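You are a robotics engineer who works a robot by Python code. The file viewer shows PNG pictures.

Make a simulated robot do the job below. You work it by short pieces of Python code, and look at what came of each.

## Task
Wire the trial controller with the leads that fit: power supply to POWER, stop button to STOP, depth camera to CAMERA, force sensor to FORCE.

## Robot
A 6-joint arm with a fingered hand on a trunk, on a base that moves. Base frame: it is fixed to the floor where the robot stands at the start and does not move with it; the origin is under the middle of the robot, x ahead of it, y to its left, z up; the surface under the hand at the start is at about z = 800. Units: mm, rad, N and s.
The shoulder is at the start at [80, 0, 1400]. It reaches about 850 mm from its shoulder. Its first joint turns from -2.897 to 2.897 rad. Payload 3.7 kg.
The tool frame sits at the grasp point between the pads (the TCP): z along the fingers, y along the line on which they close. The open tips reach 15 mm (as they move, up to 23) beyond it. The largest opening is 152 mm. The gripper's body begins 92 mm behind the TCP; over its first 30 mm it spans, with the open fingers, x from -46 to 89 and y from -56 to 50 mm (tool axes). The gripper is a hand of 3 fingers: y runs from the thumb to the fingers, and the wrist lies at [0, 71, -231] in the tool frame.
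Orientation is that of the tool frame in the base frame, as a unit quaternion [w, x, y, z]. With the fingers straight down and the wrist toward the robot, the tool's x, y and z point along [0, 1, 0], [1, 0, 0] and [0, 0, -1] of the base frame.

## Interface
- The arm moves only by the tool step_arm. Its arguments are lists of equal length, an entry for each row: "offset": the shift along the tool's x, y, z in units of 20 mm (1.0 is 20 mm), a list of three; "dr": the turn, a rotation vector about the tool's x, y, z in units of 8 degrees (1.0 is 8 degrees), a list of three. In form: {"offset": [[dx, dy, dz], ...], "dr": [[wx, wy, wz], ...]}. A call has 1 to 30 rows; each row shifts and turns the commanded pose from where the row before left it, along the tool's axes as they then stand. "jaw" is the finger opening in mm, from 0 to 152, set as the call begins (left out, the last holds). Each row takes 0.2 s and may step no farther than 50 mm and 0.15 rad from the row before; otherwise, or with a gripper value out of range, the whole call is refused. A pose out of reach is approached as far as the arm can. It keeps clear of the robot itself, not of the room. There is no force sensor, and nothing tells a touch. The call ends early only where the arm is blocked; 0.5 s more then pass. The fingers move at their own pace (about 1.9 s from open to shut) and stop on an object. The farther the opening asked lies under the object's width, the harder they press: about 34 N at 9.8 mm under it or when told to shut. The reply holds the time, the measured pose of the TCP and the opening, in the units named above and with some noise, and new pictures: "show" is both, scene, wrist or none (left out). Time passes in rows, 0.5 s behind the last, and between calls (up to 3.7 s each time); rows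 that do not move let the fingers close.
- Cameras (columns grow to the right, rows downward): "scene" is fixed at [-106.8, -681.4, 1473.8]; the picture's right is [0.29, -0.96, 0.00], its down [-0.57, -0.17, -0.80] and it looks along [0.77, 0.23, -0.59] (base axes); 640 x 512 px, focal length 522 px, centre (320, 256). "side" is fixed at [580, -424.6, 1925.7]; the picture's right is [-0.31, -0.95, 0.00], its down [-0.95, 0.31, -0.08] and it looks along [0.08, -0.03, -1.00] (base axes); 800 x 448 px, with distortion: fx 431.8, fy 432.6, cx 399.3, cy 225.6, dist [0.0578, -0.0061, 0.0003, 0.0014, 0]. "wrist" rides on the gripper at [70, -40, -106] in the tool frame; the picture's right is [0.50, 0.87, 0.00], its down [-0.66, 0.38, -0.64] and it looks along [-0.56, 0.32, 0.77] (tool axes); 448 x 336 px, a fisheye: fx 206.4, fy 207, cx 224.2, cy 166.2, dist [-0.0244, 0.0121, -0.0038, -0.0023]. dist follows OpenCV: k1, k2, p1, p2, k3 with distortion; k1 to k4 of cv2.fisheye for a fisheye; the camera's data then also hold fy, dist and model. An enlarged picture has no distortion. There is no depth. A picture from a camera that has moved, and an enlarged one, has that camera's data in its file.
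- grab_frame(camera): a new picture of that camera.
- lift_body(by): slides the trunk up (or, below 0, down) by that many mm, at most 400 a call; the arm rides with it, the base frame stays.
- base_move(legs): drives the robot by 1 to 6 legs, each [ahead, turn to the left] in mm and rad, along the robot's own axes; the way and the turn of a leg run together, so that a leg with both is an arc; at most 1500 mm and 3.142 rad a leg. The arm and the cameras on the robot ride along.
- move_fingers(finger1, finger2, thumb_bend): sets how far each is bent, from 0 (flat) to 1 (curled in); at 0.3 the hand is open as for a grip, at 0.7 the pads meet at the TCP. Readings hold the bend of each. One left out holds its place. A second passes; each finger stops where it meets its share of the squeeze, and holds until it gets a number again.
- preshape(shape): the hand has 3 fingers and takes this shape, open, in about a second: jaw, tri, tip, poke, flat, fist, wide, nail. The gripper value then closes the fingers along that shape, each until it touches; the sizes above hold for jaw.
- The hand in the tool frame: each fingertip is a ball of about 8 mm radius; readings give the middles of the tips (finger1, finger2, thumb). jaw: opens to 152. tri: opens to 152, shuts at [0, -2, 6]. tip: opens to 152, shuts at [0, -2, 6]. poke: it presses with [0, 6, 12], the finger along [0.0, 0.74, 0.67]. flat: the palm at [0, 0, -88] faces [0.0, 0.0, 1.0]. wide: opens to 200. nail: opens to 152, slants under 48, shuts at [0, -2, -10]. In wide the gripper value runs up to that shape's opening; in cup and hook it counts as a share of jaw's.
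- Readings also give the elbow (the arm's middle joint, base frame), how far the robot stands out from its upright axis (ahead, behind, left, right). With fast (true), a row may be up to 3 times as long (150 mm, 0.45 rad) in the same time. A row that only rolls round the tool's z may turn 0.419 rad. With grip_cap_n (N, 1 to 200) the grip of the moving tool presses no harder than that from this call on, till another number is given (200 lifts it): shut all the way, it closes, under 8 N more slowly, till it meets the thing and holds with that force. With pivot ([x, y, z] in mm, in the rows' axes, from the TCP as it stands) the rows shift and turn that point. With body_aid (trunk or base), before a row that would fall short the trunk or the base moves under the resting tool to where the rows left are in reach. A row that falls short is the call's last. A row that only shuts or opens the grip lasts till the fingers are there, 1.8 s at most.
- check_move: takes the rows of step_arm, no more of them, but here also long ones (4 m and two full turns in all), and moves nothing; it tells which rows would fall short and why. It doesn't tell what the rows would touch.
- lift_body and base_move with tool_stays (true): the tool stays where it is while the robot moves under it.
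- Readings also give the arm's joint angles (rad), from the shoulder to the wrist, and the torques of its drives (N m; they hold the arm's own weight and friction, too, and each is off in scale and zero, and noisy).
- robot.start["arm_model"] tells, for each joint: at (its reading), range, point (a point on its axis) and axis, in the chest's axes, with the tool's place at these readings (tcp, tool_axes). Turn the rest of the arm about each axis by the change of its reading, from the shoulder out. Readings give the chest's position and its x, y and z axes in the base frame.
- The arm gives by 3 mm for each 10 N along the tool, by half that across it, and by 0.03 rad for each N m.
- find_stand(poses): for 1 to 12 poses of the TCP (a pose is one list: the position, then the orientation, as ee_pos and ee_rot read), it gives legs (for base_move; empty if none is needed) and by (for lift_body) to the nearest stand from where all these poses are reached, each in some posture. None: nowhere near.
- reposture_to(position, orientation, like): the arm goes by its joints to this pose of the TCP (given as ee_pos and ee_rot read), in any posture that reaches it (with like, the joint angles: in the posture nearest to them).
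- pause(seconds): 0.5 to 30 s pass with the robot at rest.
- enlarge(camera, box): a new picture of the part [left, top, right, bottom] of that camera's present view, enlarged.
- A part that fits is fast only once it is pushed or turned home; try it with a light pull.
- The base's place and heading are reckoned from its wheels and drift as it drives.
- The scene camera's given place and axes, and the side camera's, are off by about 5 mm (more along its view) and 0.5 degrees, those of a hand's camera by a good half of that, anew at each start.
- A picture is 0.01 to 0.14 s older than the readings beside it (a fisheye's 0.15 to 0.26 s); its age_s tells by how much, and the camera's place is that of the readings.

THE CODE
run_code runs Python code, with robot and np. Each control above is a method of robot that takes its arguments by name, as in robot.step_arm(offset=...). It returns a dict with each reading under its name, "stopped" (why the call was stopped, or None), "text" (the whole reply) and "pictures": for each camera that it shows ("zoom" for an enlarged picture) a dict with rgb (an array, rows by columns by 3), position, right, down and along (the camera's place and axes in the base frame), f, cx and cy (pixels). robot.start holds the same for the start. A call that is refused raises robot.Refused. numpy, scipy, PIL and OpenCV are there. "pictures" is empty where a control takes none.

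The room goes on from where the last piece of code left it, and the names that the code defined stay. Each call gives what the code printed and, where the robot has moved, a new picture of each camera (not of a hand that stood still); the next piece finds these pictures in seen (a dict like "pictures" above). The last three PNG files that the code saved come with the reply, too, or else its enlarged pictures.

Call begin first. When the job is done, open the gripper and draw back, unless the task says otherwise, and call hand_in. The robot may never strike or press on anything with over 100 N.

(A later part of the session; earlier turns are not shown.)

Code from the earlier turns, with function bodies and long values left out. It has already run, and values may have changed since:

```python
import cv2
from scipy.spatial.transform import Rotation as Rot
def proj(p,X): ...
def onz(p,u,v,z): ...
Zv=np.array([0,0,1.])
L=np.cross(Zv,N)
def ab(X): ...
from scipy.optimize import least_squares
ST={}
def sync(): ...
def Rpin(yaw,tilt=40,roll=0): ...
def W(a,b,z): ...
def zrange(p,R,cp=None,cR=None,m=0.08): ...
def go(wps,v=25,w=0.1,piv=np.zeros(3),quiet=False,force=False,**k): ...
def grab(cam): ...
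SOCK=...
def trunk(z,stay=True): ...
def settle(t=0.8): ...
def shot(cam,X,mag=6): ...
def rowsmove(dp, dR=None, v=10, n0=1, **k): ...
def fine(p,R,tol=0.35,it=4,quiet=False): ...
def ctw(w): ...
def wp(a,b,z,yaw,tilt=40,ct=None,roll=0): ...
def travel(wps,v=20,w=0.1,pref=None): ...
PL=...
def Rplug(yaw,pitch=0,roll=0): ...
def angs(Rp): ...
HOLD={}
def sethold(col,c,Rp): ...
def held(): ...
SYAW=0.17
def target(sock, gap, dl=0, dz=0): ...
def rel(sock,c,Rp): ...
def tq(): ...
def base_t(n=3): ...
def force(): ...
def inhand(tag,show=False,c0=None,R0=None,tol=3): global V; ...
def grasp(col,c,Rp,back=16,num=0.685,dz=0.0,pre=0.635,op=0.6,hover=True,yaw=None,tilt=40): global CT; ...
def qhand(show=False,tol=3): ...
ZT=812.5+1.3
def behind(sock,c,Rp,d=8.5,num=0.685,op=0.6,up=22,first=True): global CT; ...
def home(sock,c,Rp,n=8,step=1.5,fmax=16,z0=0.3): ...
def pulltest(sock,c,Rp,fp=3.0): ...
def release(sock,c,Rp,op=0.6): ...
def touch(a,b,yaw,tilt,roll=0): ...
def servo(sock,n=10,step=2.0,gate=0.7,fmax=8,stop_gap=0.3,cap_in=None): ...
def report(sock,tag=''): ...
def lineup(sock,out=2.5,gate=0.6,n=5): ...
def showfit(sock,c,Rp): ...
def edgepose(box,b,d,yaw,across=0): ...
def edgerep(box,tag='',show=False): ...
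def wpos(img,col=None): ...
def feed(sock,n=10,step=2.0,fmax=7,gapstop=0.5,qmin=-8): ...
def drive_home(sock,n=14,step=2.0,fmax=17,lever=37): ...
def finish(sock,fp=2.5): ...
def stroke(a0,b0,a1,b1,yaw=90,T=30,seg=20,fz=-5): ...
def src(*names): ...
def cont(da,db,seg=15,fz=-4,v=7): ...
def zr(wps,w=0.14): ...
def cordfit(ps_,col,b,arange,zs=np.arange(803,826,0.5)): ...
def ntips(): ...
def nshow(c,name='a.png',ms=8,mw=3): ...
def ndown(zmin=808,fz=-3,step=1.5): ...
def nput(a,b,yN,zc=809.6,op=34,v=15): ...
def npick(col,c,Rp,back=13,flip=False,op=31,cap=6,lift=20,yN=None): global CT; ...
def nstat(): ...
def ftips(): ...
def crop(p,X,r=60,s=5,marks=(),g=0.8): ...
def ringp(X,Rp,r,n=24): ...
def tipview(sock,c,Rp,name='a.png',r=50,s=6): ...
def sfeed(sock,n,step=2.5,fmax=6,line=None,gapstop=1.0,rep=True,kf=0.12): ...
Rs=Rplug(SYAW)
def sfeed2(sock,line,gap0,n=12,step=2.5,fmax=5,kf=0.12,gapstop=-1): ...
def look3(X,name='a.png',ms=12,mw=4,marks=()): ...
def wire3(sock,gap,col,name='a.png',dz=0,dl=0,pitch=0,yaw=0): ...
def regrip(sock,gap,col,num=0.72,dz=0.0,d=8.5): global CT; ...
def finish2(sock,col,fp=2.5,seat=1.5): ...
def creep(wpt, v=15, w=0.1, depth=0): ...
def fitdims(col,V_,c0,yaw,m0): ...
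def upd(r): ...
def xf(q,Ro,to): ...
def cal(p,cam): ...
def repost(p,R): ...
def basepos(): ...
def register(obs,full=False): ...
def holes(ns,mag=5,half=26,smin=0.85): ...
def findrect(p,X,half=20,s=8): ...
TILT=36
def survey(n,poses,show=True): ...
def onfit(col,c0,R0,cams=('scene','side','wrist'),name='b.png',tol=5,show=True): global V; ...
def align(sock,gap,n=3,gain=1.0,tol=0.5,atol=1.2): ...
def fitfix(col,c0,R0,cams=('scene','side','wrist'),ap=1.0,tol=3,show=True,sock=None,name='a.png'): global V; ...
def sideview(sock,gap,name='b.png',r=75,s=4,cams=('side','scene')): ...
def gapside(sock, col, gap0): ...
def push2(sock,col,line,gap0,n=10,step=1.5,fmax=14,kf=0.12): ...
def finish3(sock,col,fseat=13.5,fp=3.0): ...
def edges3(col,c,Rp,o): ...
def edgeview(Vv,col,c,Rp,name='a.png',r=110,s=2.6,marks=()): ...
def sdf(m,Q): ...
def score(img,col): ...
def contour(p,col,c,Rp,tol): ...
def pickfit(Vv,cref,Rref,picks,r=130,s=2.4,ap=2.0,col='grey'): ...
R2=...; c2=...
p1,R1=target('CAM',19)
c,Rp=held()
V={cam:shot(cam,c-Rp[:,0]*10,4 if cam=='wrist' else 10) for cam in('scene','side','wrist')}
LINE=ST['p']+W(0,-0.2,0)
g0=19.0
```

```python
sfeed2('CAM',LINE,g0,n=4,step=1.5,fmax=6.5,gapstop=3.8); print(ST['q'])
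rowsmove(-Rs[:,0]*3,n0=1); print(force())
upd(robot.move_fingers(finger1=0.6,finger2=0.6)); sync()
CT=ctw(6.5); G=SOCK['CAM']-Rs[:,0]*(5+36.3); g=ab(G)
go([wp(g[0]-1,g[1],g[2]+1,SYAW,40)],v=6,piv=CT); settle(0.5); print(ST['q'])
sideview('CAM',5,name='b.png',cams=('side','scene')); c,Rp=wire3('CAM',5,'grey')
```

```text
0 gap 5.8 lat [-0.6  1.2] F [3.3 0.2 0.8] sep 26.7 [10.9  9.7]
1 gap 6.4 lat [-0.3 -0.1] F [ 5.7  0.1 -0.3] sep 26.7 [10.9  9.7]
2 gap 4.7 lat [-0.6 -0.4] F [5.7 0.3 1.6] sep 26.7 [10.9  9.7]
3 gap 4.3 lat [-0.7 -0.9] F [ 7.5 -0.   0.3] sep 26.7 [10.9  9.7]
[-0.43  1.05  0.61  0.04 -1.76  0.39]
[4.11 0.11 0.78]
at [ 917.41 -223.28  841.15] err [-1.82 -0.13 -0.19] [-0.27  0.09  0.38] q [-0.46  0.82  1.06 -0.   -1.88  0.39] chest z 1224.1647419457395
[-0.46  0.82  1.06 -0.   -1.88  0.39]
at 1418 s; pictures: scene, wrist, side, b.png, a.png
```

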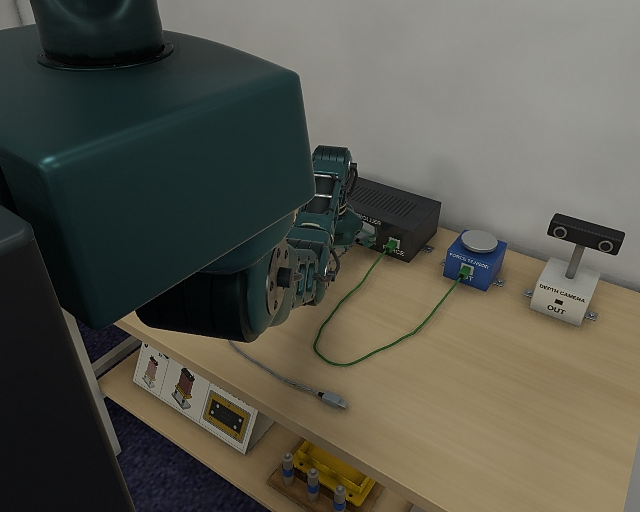

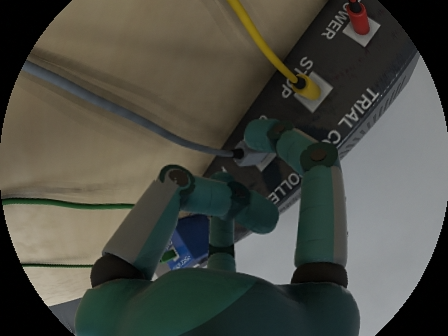

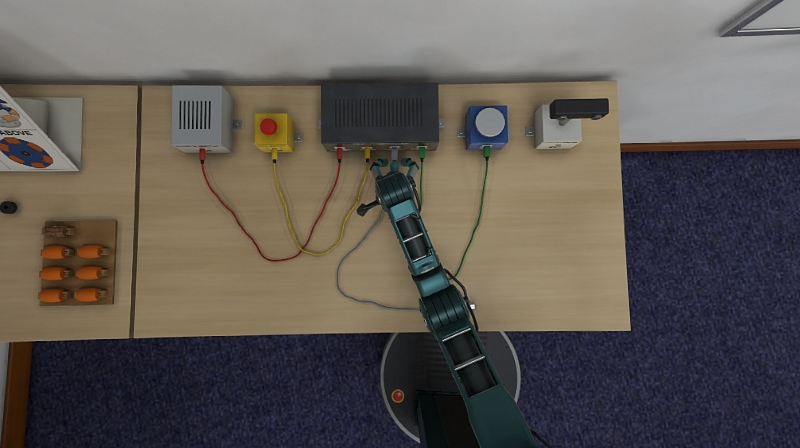

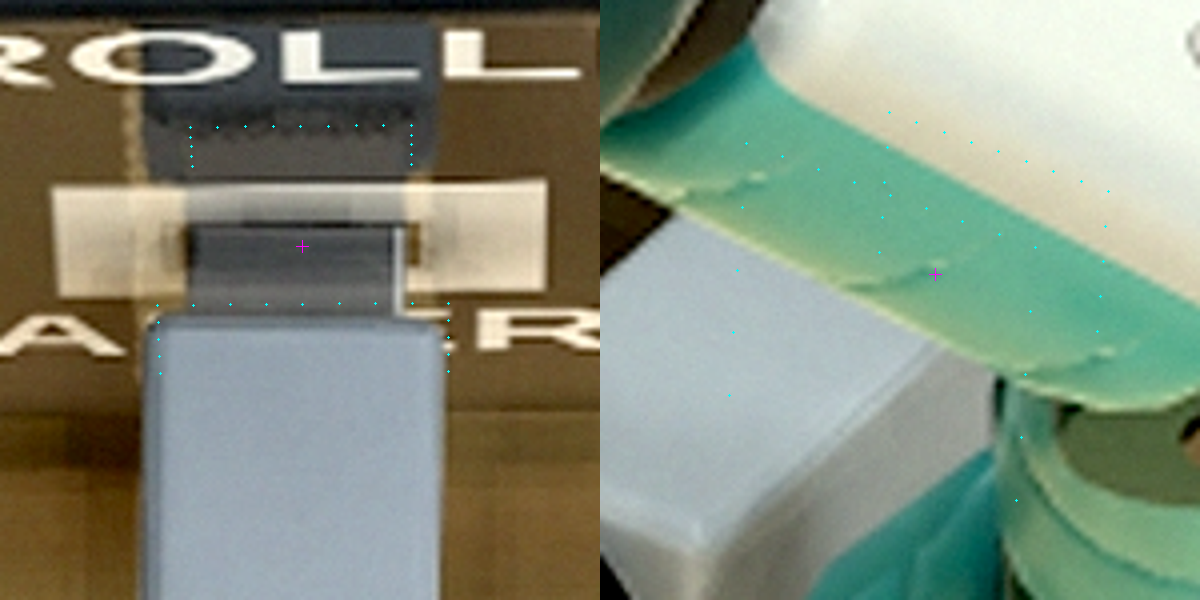

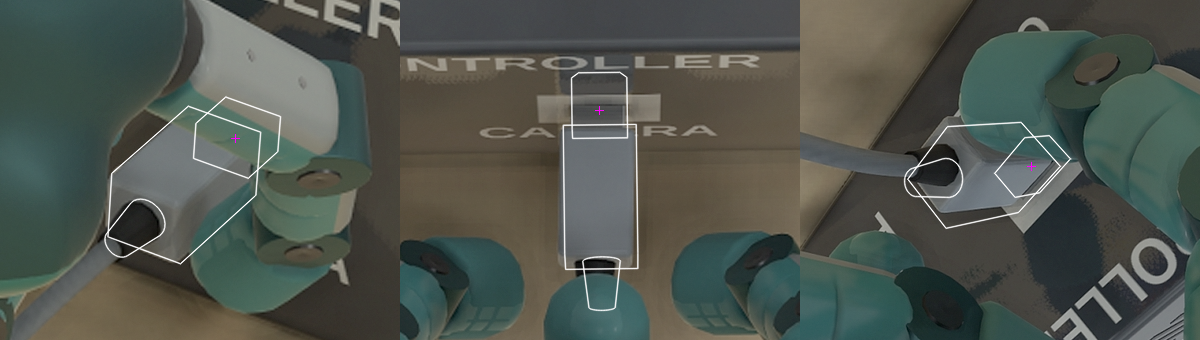

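```python
def gapside(sock,col,gap0):
    p=shot('side',SOCK[sock]-Rs[:,0]*(gap0+8),12)
    if col=='grey':
        f=cv2.GaussianBlur(p['rgb'].astype(np.float32),(0,0),1.0); s_=f.sum(2)+12; m=((f[...,2]-f[...,0])/s_>0.022)&((f[...,1]-f[...,0])/s_<0.06)&(s_>150)
    else: m=score(p['rgb'],col)>0
    gs=np.arange(gap0+14,-3,-0.1); out=[]
    for y in(-5,-3,-1,1,3,5):
        P=SOCK[sock]-gs[:,None]*Rs[:,0]+L*y+Zv*6.2; uv=(proj(p,P)-0.5).round().astype(int); on=m[uv[:,1].clip(0,m.shape[0]-1),uv[:,0].clip(0,m.shape[1]-1)]
        j=[i for i in range(12,len(gs)-3) if on[i-12:i].all() and not on[i:i+3].any()]
        if j: out.append(gs[j[0]])
    return round(float(np.median(out)),1) if out else None
print(gapside('CAM','grey',5))
LINE=regrip('CAM',5.3,'grey',dz=-0.3)+W(0,0,1.0)
push2('CAM','grey',LINE,5.3,n=14,fmax=14)
sideview('CAM',0,cams=('side','wrist')); print(ST['q'])
```

```text
5.6
fine 3 [ 0.06 -0.98 -1.79] [-0.06 -0.19  0.16] q [-0.45  0.82  1.04 -0.   -1.86  0.38]
[[8.1, 4.6, 6.5], [-9.1, 4.7, 5.8]] [-1.07 -0.52 -0.19]
0 gap fk 4.8 seen 5.8 lat [ 0.4 -2.2] F [ 1.9 -0.3  0.8] sep 17.2 [6.5 5.8]
1 gap fk 4.6 seen 5.8 lat [ 0.6 -1.7] F [4.3 0.  0. ] sep 17.2 [6.5 5.8]
2 gap fk 3.6 seen 5.1 lat [ 0.3 -0.7] F [5.8 0.1 0. ] sep 16.4 [5.7 5.7]
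3 gap fk 3.0 seen 4.9 lat [-0.2 -0.1] F [ 7.1 -0.6  1.8] sep 14.3 [4.5 5.7]
4 gap fk 2.7 seen 4.8 lat [-0.2 -0.5] F [ 8.1 -0.7  2.6] sep 14.3 [4.5 5.7]
5 gap fk 0.9 seen 4.1 lat [ 1.1 -1.5] F [ 9.5 -0.6  3.9] sep 14.3 [4.5 5.7]
6 gap fk -1.2 seen 1.7 lat [-1.1 -2.1] F [ 8.  -0.3  1.9] sep 14.3 [4.5 5.7]
7 gap fk -2.5 seen 0.3 lat [ 0.3 -0.5] F [ 7.4 -0.4  2.8] sep 14.3 [4.5 5.7]
8 gap fk -2.6 seen 0.3 lat [ 0.5 -1.2] F [10.1 -0.4  2.2] sep 14.3 [4.5 5.7]
[-0.44  0.87  0.95  0.   -1.82  0.38]
at 1431 s; pictures: scene, wrist, side, b.png
```

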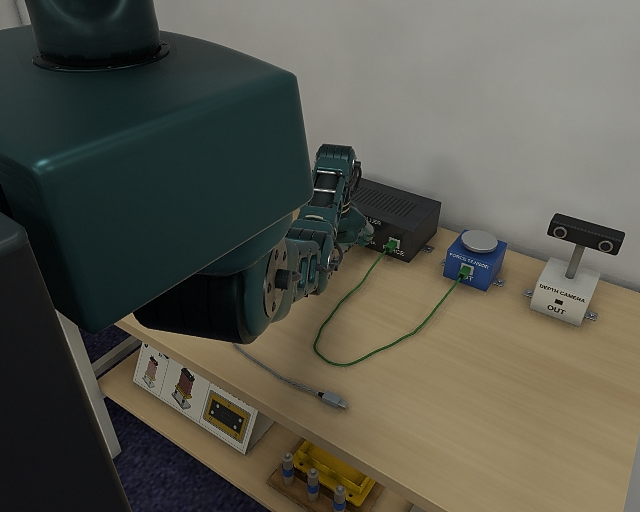

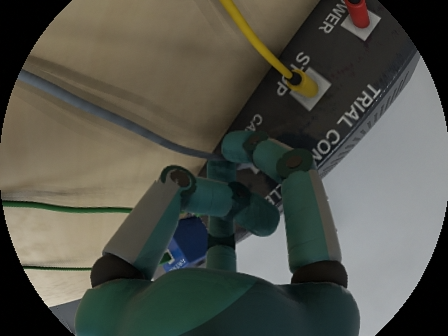

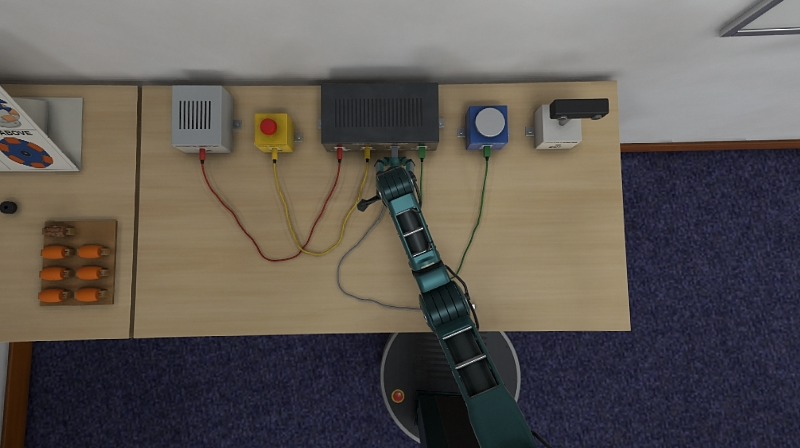

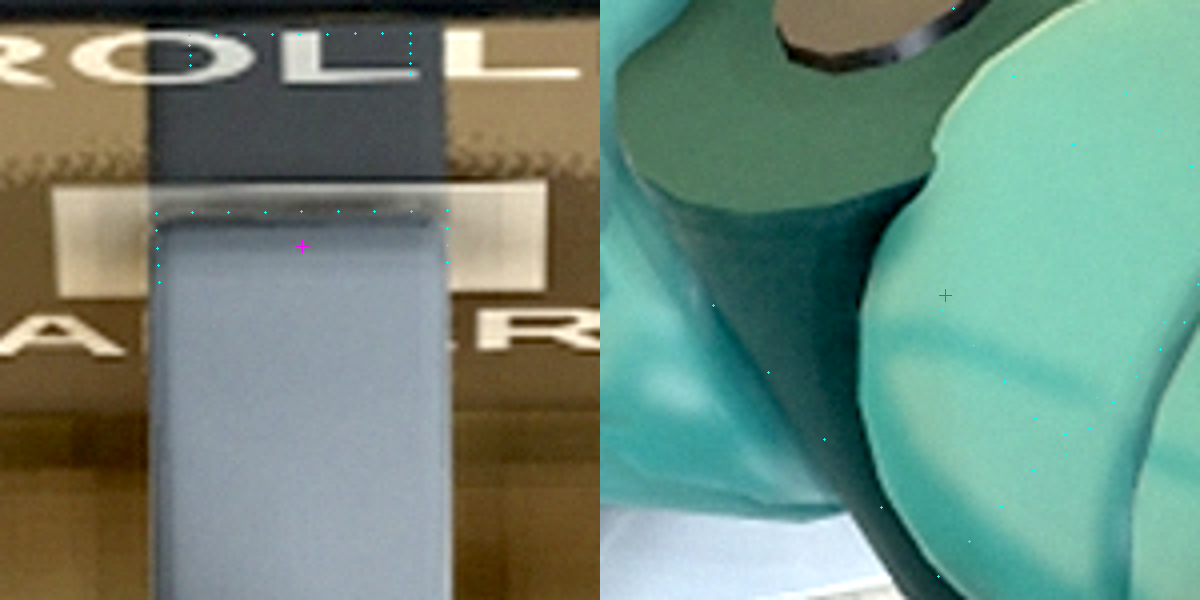

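```python
def finish4(sock,col,fseat=13.5,fp=2.5,pull=True):
    for i in range(8):
        F=force()
        if F[0]>fseat: break
        rowsmove(Rs[:,0]*1.3,n0=2); print('seat',force().round(1),gapside(sock,col,0),ST['r']['fingertips'][:2])
    for i in range(14):
        F=force(); st=3.0 if F[0]>5 else 1.2
        rowsmove(Rs@np.r_[-st,np.clip(-0.25*F[1],-1,1),np.clip(-0.25*F[2],-1,1)],n0=1); F=force()
        if F[0]<(-fp if pull else 3): break
    print('pull',i,F.round(1),gapside(sock,col,0),ST['r']['fingertips'][:2])
    if pull: rowsmove(Rs[:,0]*1.5,n0=0)
    upd(robot.move_fingers(finger1=0.6,finger2=0.6)); sync(); rowsmove(W(-6,0,0),v=6,n0=1); trunk(ST['cp'][2]+45,stay=False)
    print('free',gapside(sock,col,0),ST['q']); return wire3(sock,0,col,'a.png')
c,Rp=finish4('CAM','grey')
print('FORCE',gapside('FORCE','green',0),'FS',gapside('FS','green',0))
```

```text
seat [11.9  0.2  3.9] 0.2 [[7.1, 5.5, 4.5], [-7.2, 4.5, 5.7]]
seat [16.2  0.2  2. ] 0.1 [[8.7, 4.8, 5.4], [-9.4, 4.6, 6.7]]
pull 5 [-4.7 -0.4 -2.1] 0.7 [[7.4, 4.7, 6.9], [-8.5, 4.7, 5.8]]
trunk 1266.9649324175998 None err [0. 0. 0.] [0. 0. 0.]
free 0.7 [-0.45  0.82  1.06  0.   -1.88  0.39]
FORCE 0.1 FS -0.3
at 1438 s; pictures: scene, wrist, side, a.png
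```

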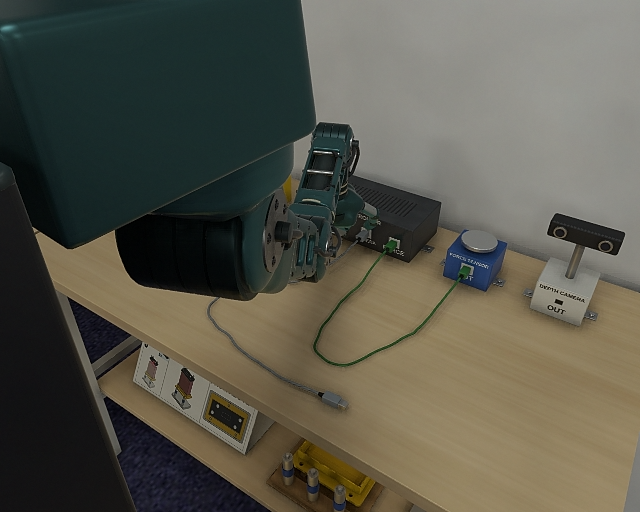

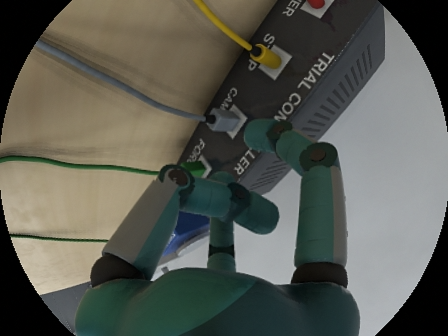

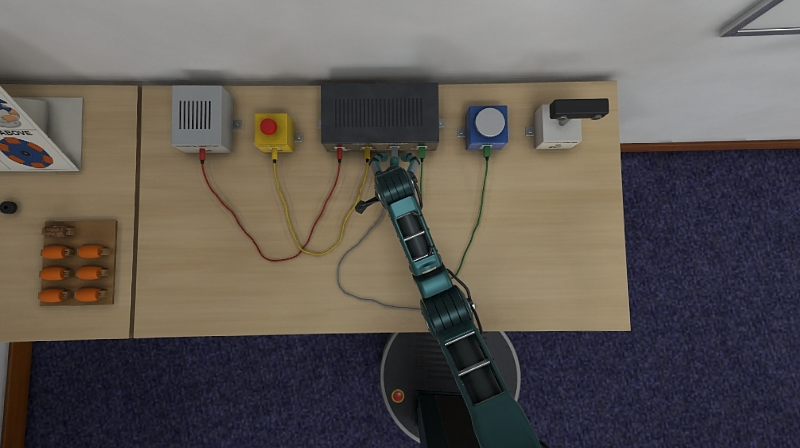

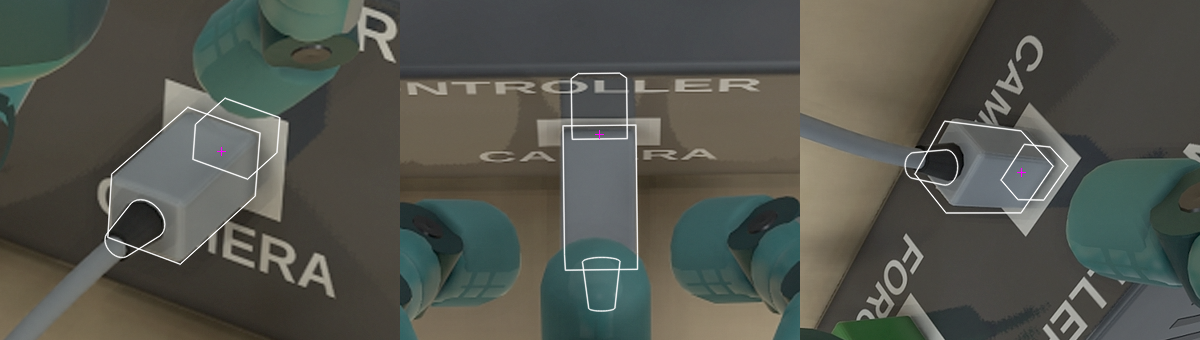

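```python
trunk(1340); sync(); CT=ctw(15.5)
creep(wp(820,-260,895,-10,TILT),v=25); creep(wp(700,-330,890,-50,TILT),v=25,w=0.14)
pc_=cal(grab('scene'),'scene'); ps=cal(grab('side'),'side')
A=onz(ps,457,307,810); print(ab(onz(pc_,324,396,810)),ab(onz(pc_,346,406,810)))
A=onz(pc_,324,397,810); B=onz(pc_,346,406,810); R0=Rplug(-84); c0=(A+B)/2+R0[:,0]*8
creep(wp(ab(c0)[0],ab(c0)[1]+32,852,-84,TILT),v=20,w=0.14); settle(0.6)
cG,RG=onfit('grey',c0,R0,tol=7); cG,RG=onfit('grey',cG,RG,tol=3)
```

```text
trunk 1340.965219368408 None err [-1.    1.15 -1.1 ] [-0.01 -0.08 -0.17]
trunk 1370.2647310495781 None err [0.25 0.19 0.5 ] [ 0.06 -0.09  0.1 ]
at [ 805.95 -258.47  890.79] err [-0.84 -0.8  -0.4 ] [-0.2   0.1  -0.07] q [-0.49  0.44  1.42  0.04 -1.92  0.62] chest z 1370.264698645914
trunk 1410.4649676482393 None err [-0.38 -0.12 -0.1 ] [0. 0. 0.]
at [ 690.55 -319.04  887.25] err [-0.82  0.68  1.07] [ 0.15 -0.03 -0.17] q [-0.56  0.16  1.68  0.07 -1.85  1.4 ] chest z 1410.4650947788723
[ 564.7 -384.4  810. ] [ 568.02 -423.65  810.  ]
at [ 566.91 -366.76  847.1 ] err [ 1.95  0.44 -1.08] [-0.14  0.08 -0.13] q [-0.61 -0.1   1.83  0.06 -1.7   2.02] chest z 1410.4649676482393
grey face [ 566.68 -412.29  810.7 ] tip [ 567.74 -424.84  810.8 ] yaw/pitch/roll [-85.17   0.46   1.4 ] sd [0.07 0.11 0.1  0.35 0.66 0.22]
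grey face [ 566.72 -412.32  810.64] tip [ 567.8  -424.87  810.73] yaw/pitch/roll [-85.1    0.39   1.18] sd [0.07 0.12 0.1  0.36 0.66 0.22]
at 1449 s; pictures: scene, wrist, side, b.png
```

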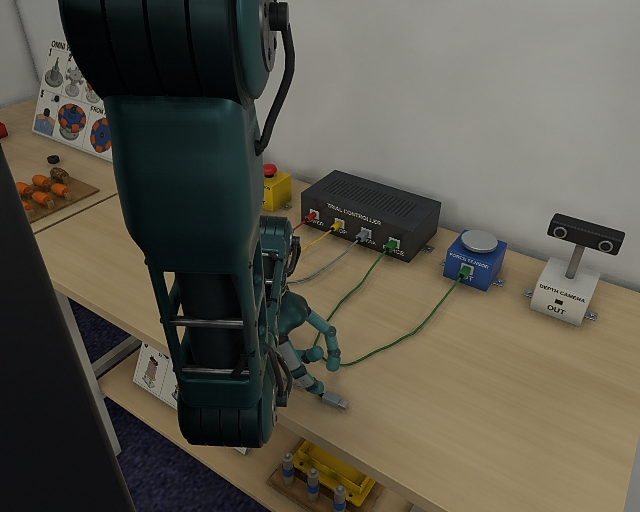

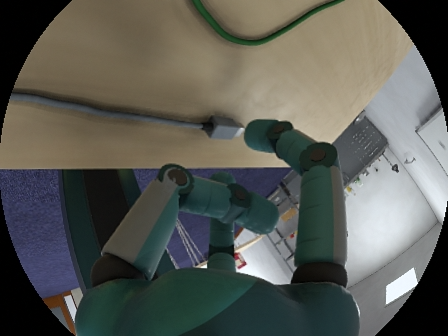

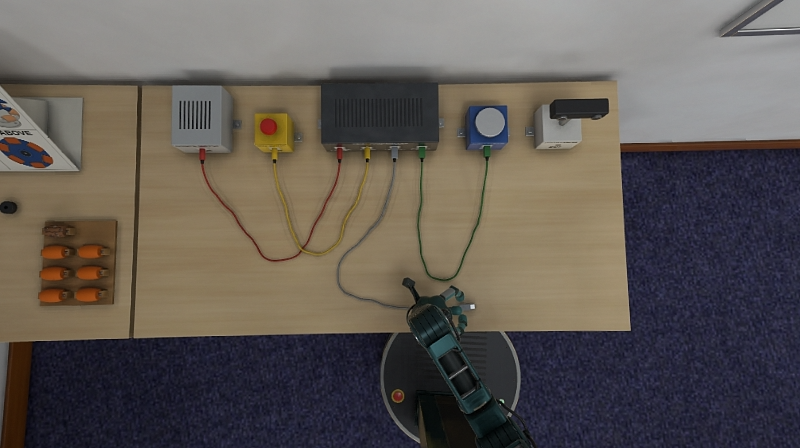

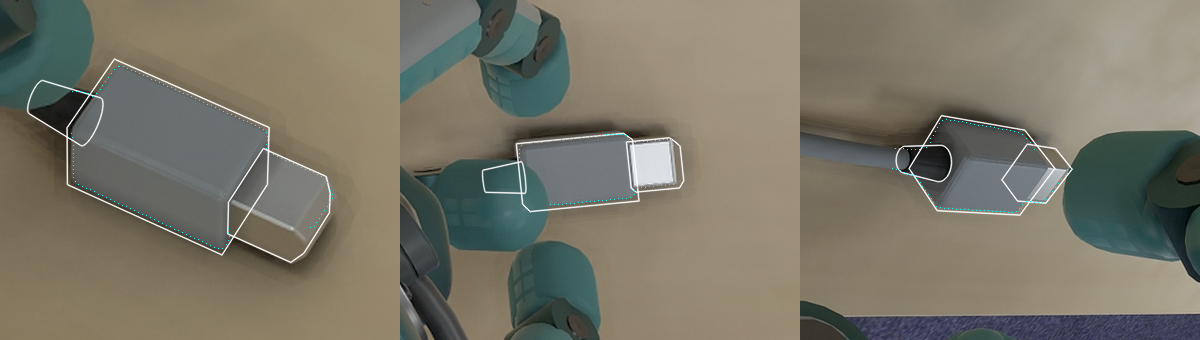

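```python
g=ab(cG-RG[:,0]*18); yw=angs(RG)[0]; creep(wp(g[0],g[1],838,yw,TILT))
c,Rp=grasp('grey',cG,RG,back=18,num=0.695,dz=-1.0,pre=0.625,tilt=TILT,hover=False)
rowsmove(W(0,0,15),v=3,n0=2); settle(0.5); c,Rp=inhand('lift',show=False)
c,Rp=fitfix('grey',c,Rplug(angs(Rp)[0],0,0),ap=0.7,show=False); sethold('grey',c,Rp); edgeview(V,'grey',c,Rp,'a.png',r=130,s=2)
```

```text
at [ 563.08 -382.29  834.72] err [-0.95 -1.27  0.53] [-0.18  0.08  0.24] q [-0.56 -0.12  1.81  0.07 -1.66  1.99] chest z 1410.4651271825367
at [ 564.35 -382.    817.22] err [ 0.31 -0.99  2.23] [ 0.09 -0.16 -0.28] q [-0.56 -0.12  1.74  0.07 -1.59  1.99] chest z 1410.4650000519036
fine 2 [ 1.91  0.25 -1.07] [-0.19  0.15 -0.27] q [-0.56 -0.11  1.71  0.06 -1.57  1.99]
before pinch [ 2.58 -0.03 -0.63] [-0.03  0.29 -1.96] [[20.2, 12.2, 5.8], [-20.0, 12.2, 5.9]]
pinched [ -2.23   2.69 -16.21] [[13.9, 7.8, 10.8], [-15.1, 8.9, 8.7]] [0.64, 0.64, 1.0]
grey face [ 569.1  -411.64  811.07] tip [ 570.24 -424.17  811.78] yaw/pitch/roll [-84.81   3.26  -1.93] sd [0.08 0.13 0.13 0.46 0.84 0.31]
  > on table t 1460.4 tips in plug frame [-19.88   0.85   0.61] sep 29.0 tipz [10.8  8.7]
grey face [ 566.35 -414.16  820.58] tip [ 568.16 -426.59  821.58] yaw/pitch/roll [-81.74   4.56  -3.71] sd [0.08 0.18 0.16 0.52 0.81 0.38]
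  > lift t 1462.4 tips in plug frame [-20.15   0.71   3.31] sep 28.0 tipz [11.6  8.9]
hold [-2.91 23.08 23.6 ] [ 0.49  5.33 -4.31]
at 1462 s; pictures: scene, wrist, side, a.png
```

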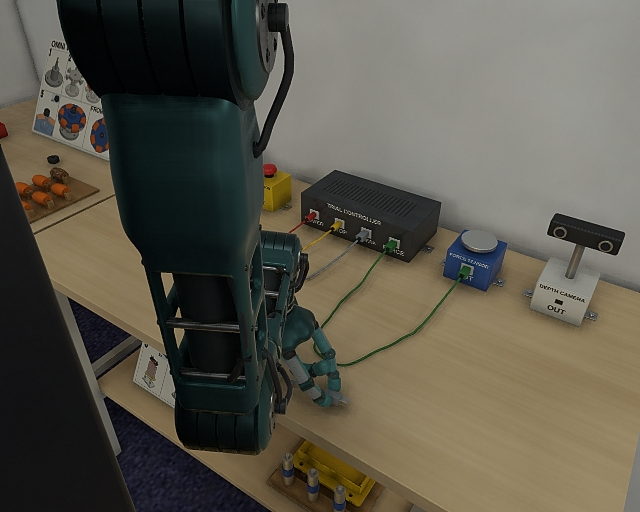

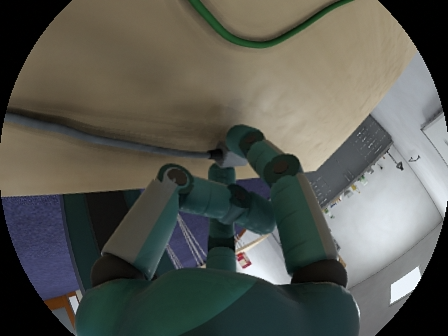

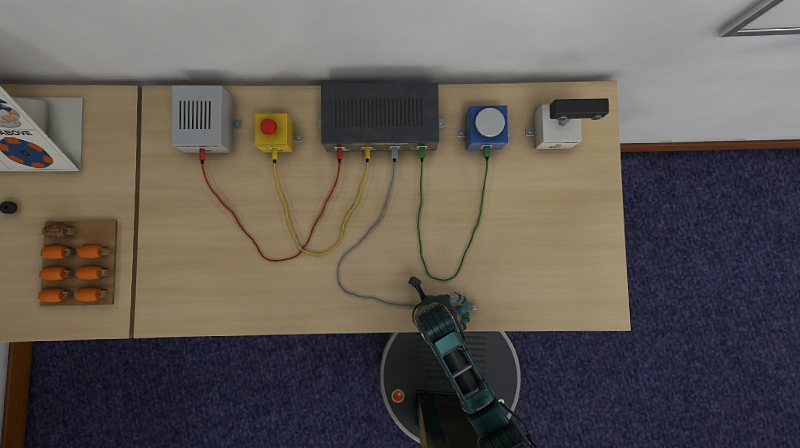

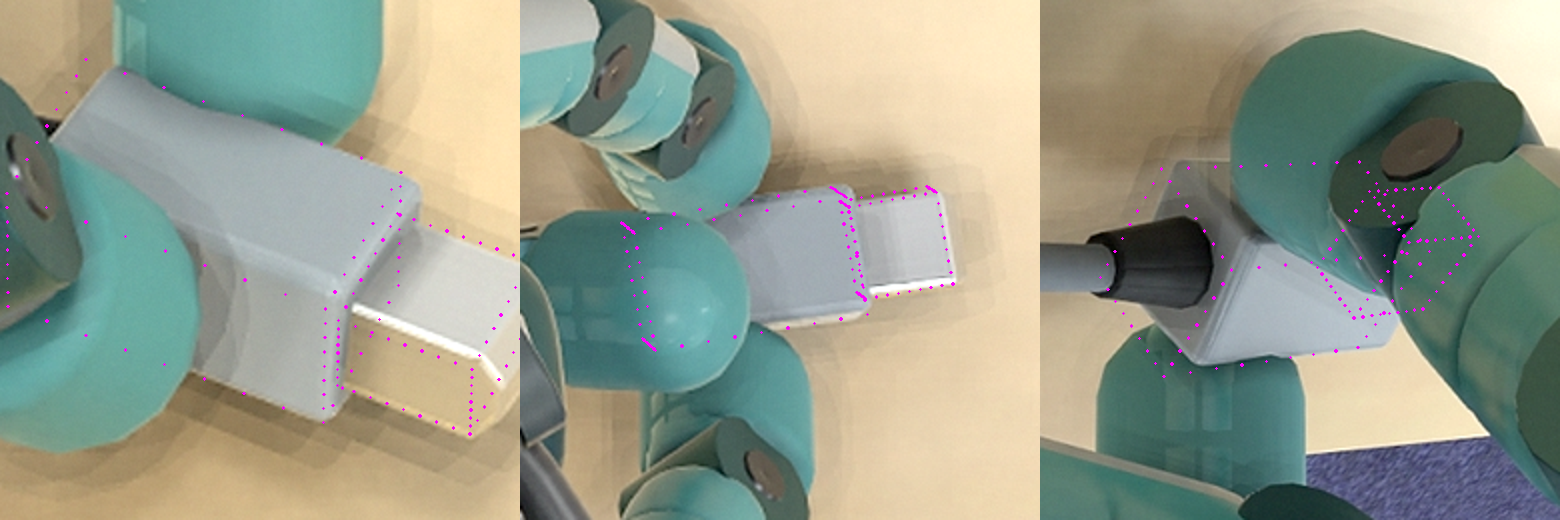

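```python
rowsmove(W(0,0,-7),v=2.5,n0=2); upd(robot.move_fingers(finger1=0.62,finger2=0.62)); sync(); rowsmove(W(0,8,26),v=6,n0=2); upd(robot.move_fingers(finger1=0.6,finger2=0.6))
cG,RG=onfit('grey',W(*ab(c)[:2],810),Rplug(-83),tol=6); cG,RG=onfit('grey',cG,RG,tol=3)
def grasp2(col,c,Rp,back=17,num=0.695,dz=-1.0,tilt=36):
    global CT
    CT=ctw(15.5); yaw=angs(Rp)[0]; Rg=Rpin(yaw,tilt); G=c-back*Rp[:,0]; G[2]=ZT+dz
    travel([wp(*ab(G)[:2],G[2]+14,yaw,tilt)],v=8); settle(0.5); travel([wp(*ab(G)[:2],G[2]+4,yaw,tilt)],v=5); settle(0.5)
    base_t(2); upd(robot.move_fingers(finger1=0.625,finger2=0.625))
    for i in range(16):
        e=G-(ST['p']+ST['R']@CT); el=Rp.T@e
        if abs(el[1])<0.7 and abs(el[0])<1.5 and -0.8<e[2]<0.8: break
        dR=Rg@ST['R'].T; rowsmove(np.r_[0.6*e[:2],np.clip(0.6*e[2],-1.5,1.5)],dR if i<2 else None,n0=3)
    print('before pinch',i,(-el).round(1),force().round(1))
    upd(robot.move_fingers(finger1=num,finger2=num)); settle(0.5); print('pinched',force().round(1),ST['r']['fingertips'][:2])
    HOLD['col']=col; sethold(col,c,Rp)
grasp2('grey',cG,RG)
rowsmove(W(0,0,15),v=3,n0=2); settle(0.5); c,Rp=inhand('lift',show=False,tol=4)
c,Rp=fitfix('grey',c,Rplug(angs(Rp)[0],0,0),ap=0.7,show=False); sethold('grey',c,Rp); edgeview(V,'grey',c,Rp,'a.png',r=130,s=2)
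```

```text
grey face [ 565.59 -416.3   809.78] tip [ 565.64 -428.89  809.99] yaw/pitch/roll [-89.77   0.96   1.54] sd [0.07 0.11 0.09 0.34 0.63 0.24]
grey face [ 565.58 -416.3   809.79] tip [ 565.61 -428.9   810.02] yaw/pitch/roll [-89.85   1.08   1.53] sd [0.07 0.11 0.09 0.36 0.62 0.24]
at [ 567.54 -385.7   822.52] err [ 2.04  0.19 -0.47] [-0.03  0.11 -0.24] q [-0.53 -0.1   1.74  0.07 -1.61  2.04] chest z 1410.1650026862756
at [ 565.12 -387.01  813.32] err [-0.38 -1.12  0.34] [-0.03  0.14 -0.13] q [-0.53 -0.1   1.7   0.06 -1.58  2.04] chest z 1410.16503508994
before pinch 13 [-0.7  0.4 -0.7] [-0.  -0.7 -0.4]
pinched [  0.6  -1.4 -16.6] [[14.3, 7.7, 11.1], [-14.6, 8.1, 11.3]]
hold [ 0.17 24.9  22.73] [-1.48  4.71  0.09]
grey face [ 565.   -418.64  819.72] tip [ 565.46 -431.22  820.36] yaw/pitch/roll [-87.94   2.92  -2.46] sd [0.08 0.09 0.13 0.53 0.89 0.36]
  > lift t 1488.1 tips in plug frame [-17.69   0.2   -0.1 ] sep 28.9 tipz [11.1 11.3]
hold [ 0.12 22.77 20.9 ] [ 0.43  5.61 -1.21]
at 1488 s; pictures: scene, wrist, side, b.png, a.png
```

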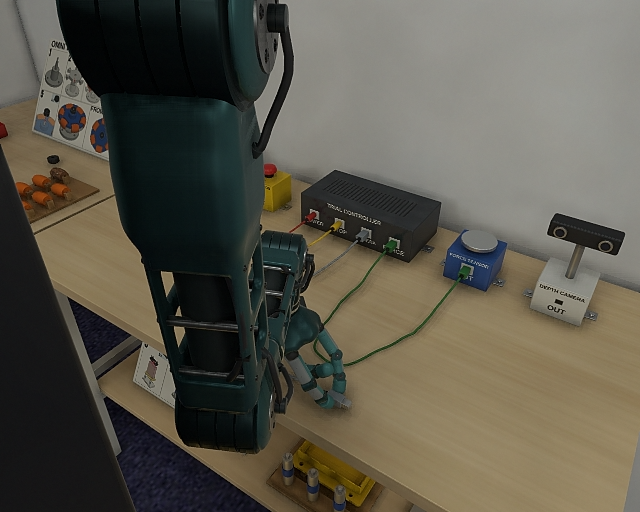

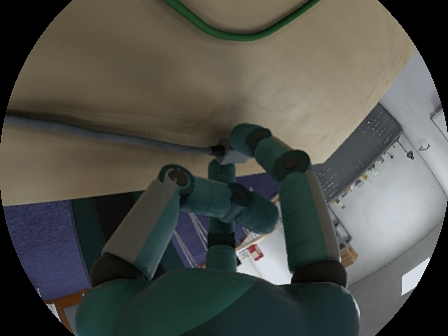

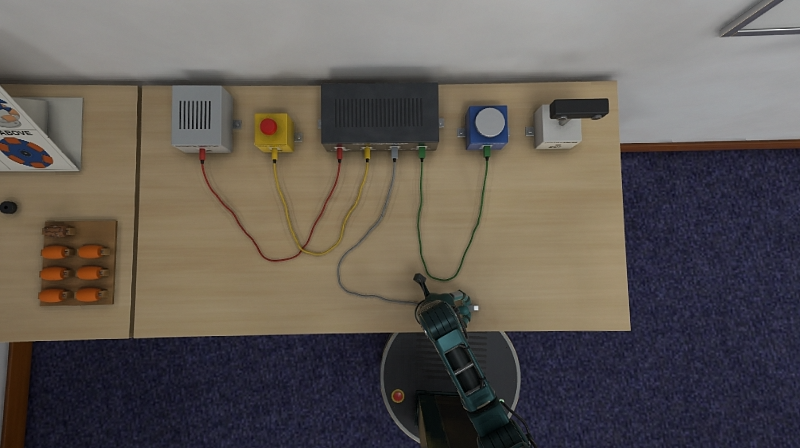

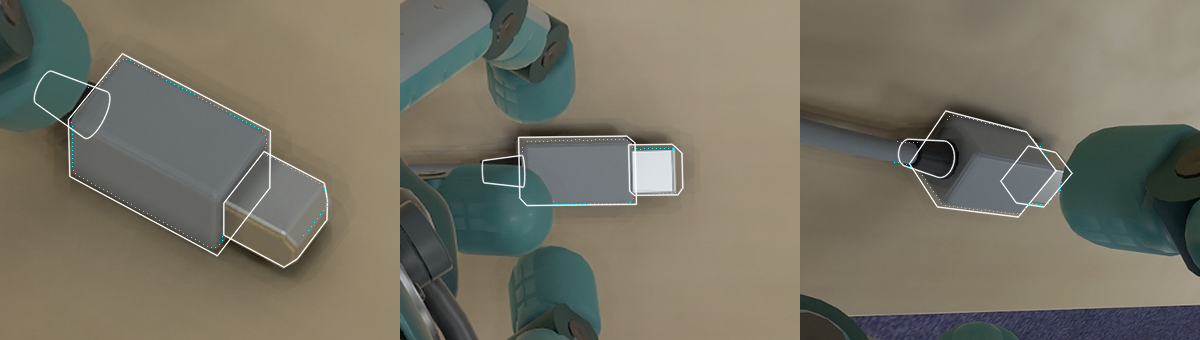

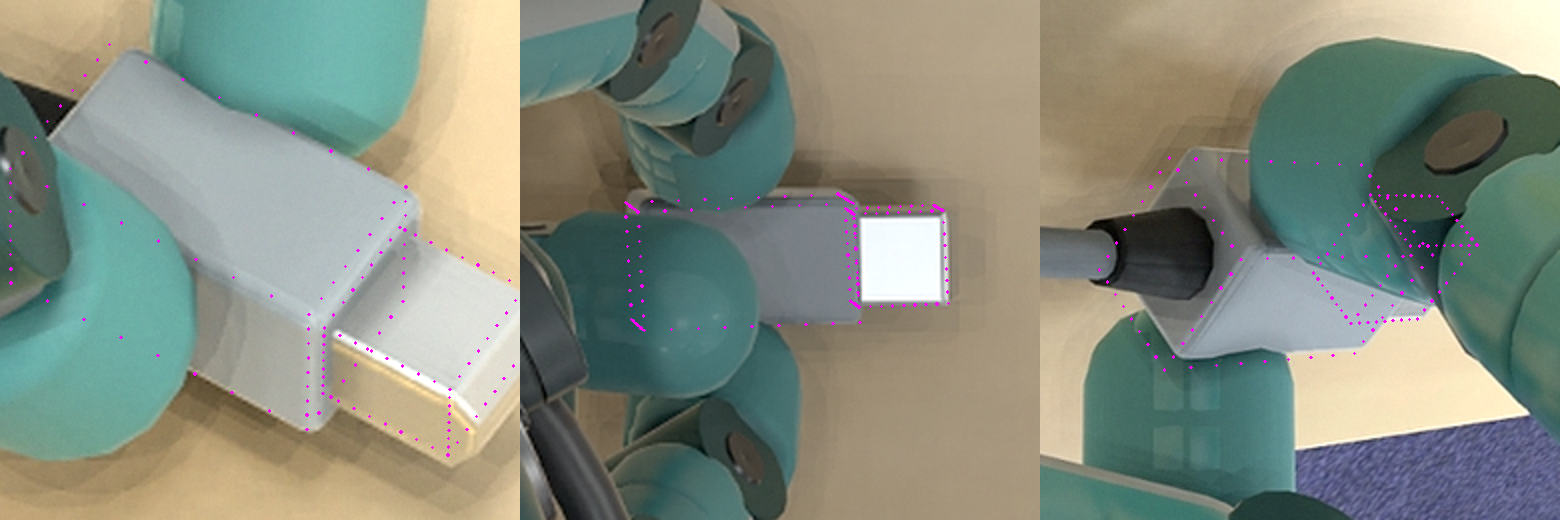

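```python
creep(wp(585,-420,880,-85,TILT),v=12); ftips()
creep(wp(680,-500,925,-62,TILT),v=15); ftips()
creep(wp(770,-590,915,-30,TILT),v=15); ftips()
creep(wp(830,-632,865,-8,TILT),v=12); ftips()
creep(wp(870,-638,848,0,TILT),v=10); ftips(); settle(0.6)
c,Rp=held(); V={cam:shot(cam,c-Rp[:,0]*10,4 if cam=='wrist' else 10) for cam in('side','wrist')}
edgeview(V,'grey',c,Rp,'a.png',r=130,s=2.4); print(ab(c),angs(Rp))
```

```text
at [ 585.2  -405.59  876.54] err [1.37 1.04 0.35] [ 0.06 -0.02 -0.31] q [-0.45 -0.09  1.94  0.07 -1.83  1.89] chest z 1410.0654140479312
sep 28.9 [11.1 11.3]
trunk 1455.265010003603 None err [ 0.51  0.06 -0.2 ] [-0.13  0.09 -0.03]
at [ 675.1  -489.02  924.22] err [ 1.4  -0.86  3.04] [-0.27 -0.13  0.11] q [-0.09  0.03  1.82  0.06 -1.87  1.13] chest z 1455.2651346502118
sep 28.9 [11.1 11.3]
at [ 756.27 -581.62  907.71] err [-2.11  1.67 -3.47] [ 0.26  0.28 -0.03] q [ 0.25  0.23  1.49  0.02 -1.8   0.22] chest z 1455.2654188311183
sep 27.6 [11.1 11.1]
trunk 1450.4639006371374 None err [-0.15  0.48  0.2 ] [-0.04 -0.12 -0.22]
at [ 818.15 -628.35  861.46] err [1.43 1.78 0.27] [ 0.34 -0.3   0.35] q [ 0.38  0.53  0.85 -0.01 -1.44 -0.3 ] chest z 1450.5637759404126
sep 27.6 [11.1 11.1]
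trunk 1390.6644940002657 None err [-0.02  0.73 -0.8 ] [-0.03  0.07 -0.18]
at [ 856.42 -639.9   844.77] err [-0.17 -1.9   0.58] [-0.31 -0.05  0.22] q [ 0.38  0.68  0.74 -0.03 -1.48 -0.44] chest z 1390.764274576572
sep 27.6 [11.1 11.1]
[ 887.42 -640.03  841.36] [ 1.22  1.82 -0.63]
at 1502 s; pictures: scene, wrist, side, a.png
```

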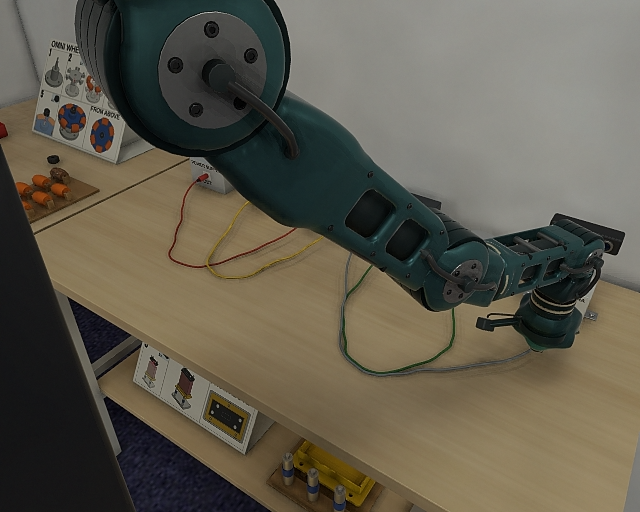

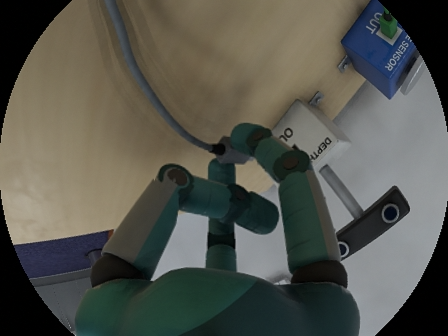

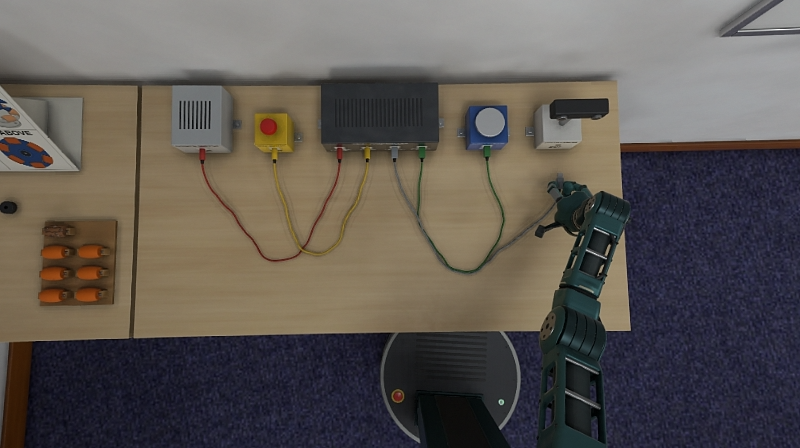

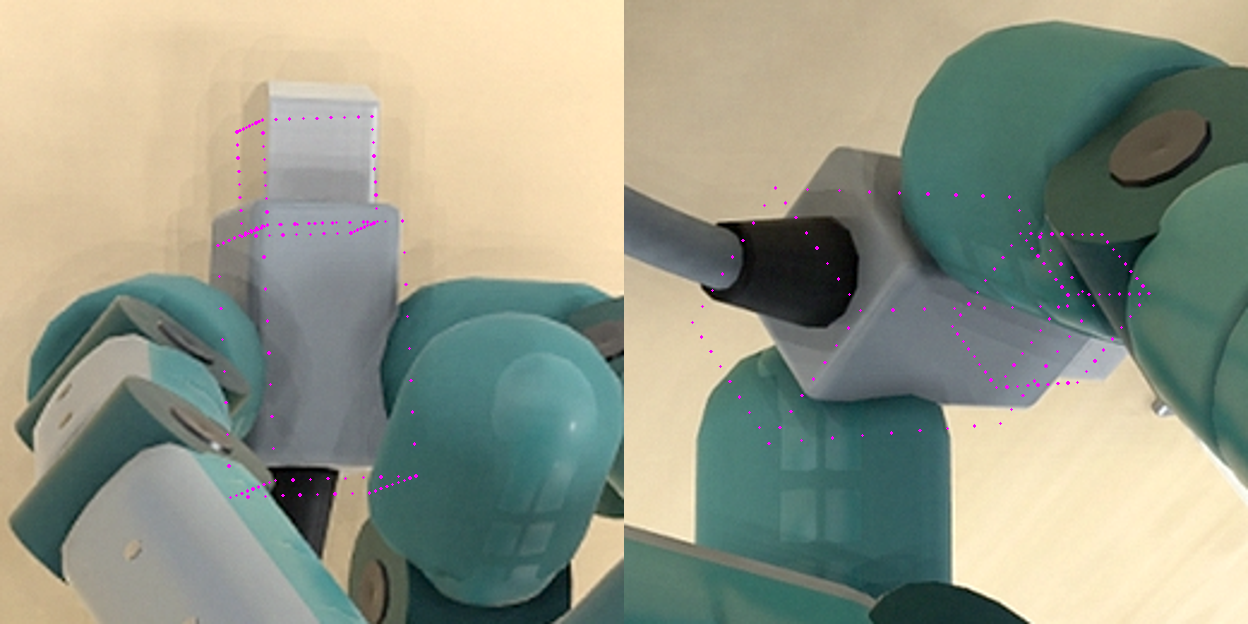

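```python
c2,R2=pickfit(V,c,Rp,dict(side=dict(stl=(271,98),str=(378,101),ftl=(256,204),ftr=(396,206)),wrist=dict(rbl=(843,148),rtl=(903,268),rtr=(813,399),ftr=(1029,406))),ap=5)
edgeview(V,'grey',c2,R2,'a.png',r=130,s=2.4)
ft=np.array(ST['r']['fingertips'][:2]); print(R2.T@(ST['p']+ST['R']@ft.mean(0)-c2),ft)
```

```text
res mm [0.83 0.3  0.45 0.72 0.54 0.82 0.9  1.32] vs held [2.2 1.6 1.4] [-4.6  5.6  1.5] sd [0.15 0.22 0.36 0.92 0.87 0.46]
[-20.    -2.78  -0.3 ] [[ 14.3   7.7  11.1]
 [-13.3   8.   11.1]]
at 1502 s; pictures: a.png
```

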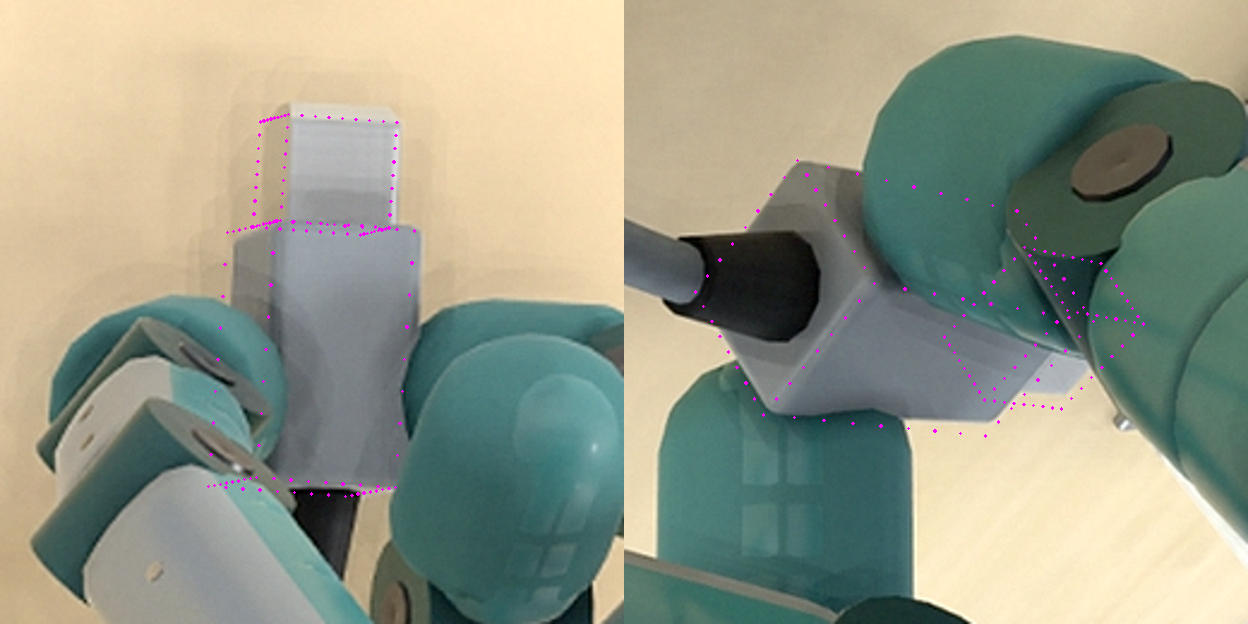

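```python
def wristfit(p,pts,yaw=None,ysd=1.0,col='grey'):
    m=PL[col]; e=0.45; ln,w,h=m['len']-e,m['w']/2-e,m['h']/2-e
    Q=dict(rbl=(-ln,w,-h),rtl=(-ln,w,h),rtr=(-ln,-w,h),ftr=(-e,-w,h),ftl=(-e,w,h),str=(11.4,-5.8,3.9),sbr=(0,-5.8,3.9))
    c0,R0=held(); mid=ST['p']+ST['R']@np.array(ST['r']['fingertips'][:2]).mean(0)
    def pose(x): return c0+x[:3],Rot.from_rotvec(np.radians(x[3:])).as_matrix()@R0
    def res(x):
        cc,RR=pose(x); r=[(proj(p,cc+RR@np.array(Q[k]))-uv)*np.linalg.norm(cc-p['position'])/p['f']/0.3 for k,uv in pts.items()]
        return np.concatenate(r+[[(RR.T@(mid-cc))[1]/0.5,0 if yaw is None else (angs(RR)[0]-yaw)/ysd,angs(RR)[2]/3],x[3:]/8])
    sl=least_squares(res,np.zeros(6)); cc,RR=pose(sl.x); print('res',(np.linalg.norm(sl.fun[:2*len(pts)].reshape(-1,2),axis=1)*0.3).round(2),'vs held',ab(cc-c0).round(1),angs(RR).round(1),'grip',(RR.T@(mid-cc)).round(1),'sd',np.sqrt(np.diag(np.linalg.inv(sl.jac.T@sl.jac))).round(2))
    return cc,RR
def unview(p,cref,Rref,picks,i,r=130,s=2.4):
    u,v=proj(p,cref-Rref[:,0]*9); l=int(u-r);t=int(v-r); return {k:np.array([l+(x-i*int(2*r*s))/s,t+y/s]) for k,(x,y) in picks.items()}
pts=unview(V['wrist'],c,Rp,dict(rbl=(843,148),rtl=(903,268),rtr=(813,399),ftr=(1029,406),str=(1100,378)),1)
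c3,R3=wristfit(V['wrist'],pts); c3,R3=wristfit(V['wrist'],pts,yaw=-1.5)
edgeview(V,'grey',c3,R3,'a.png',r=130,s=2.4)
```

```text
res [0.67 0.67 0.56 0.22 0.34] vs held [ 7.  -0.5 -1.8] [-2.4  5.2  1.3] grip [-24.7  -0.1   3.2] sd [0.57 0.67 0.44 0.95 0.72 0.49]
res [0.69 0.63 0.57 0.19 0.39] vs held [ 7.  -0.5 -1.8] [-2.3  5.2  1.3] grip [-24.7  -0.1   3.2] sd [0.56 0.67 0.44 0.95 0.71 0.44]
at 1502 s; pictures: a.png
```

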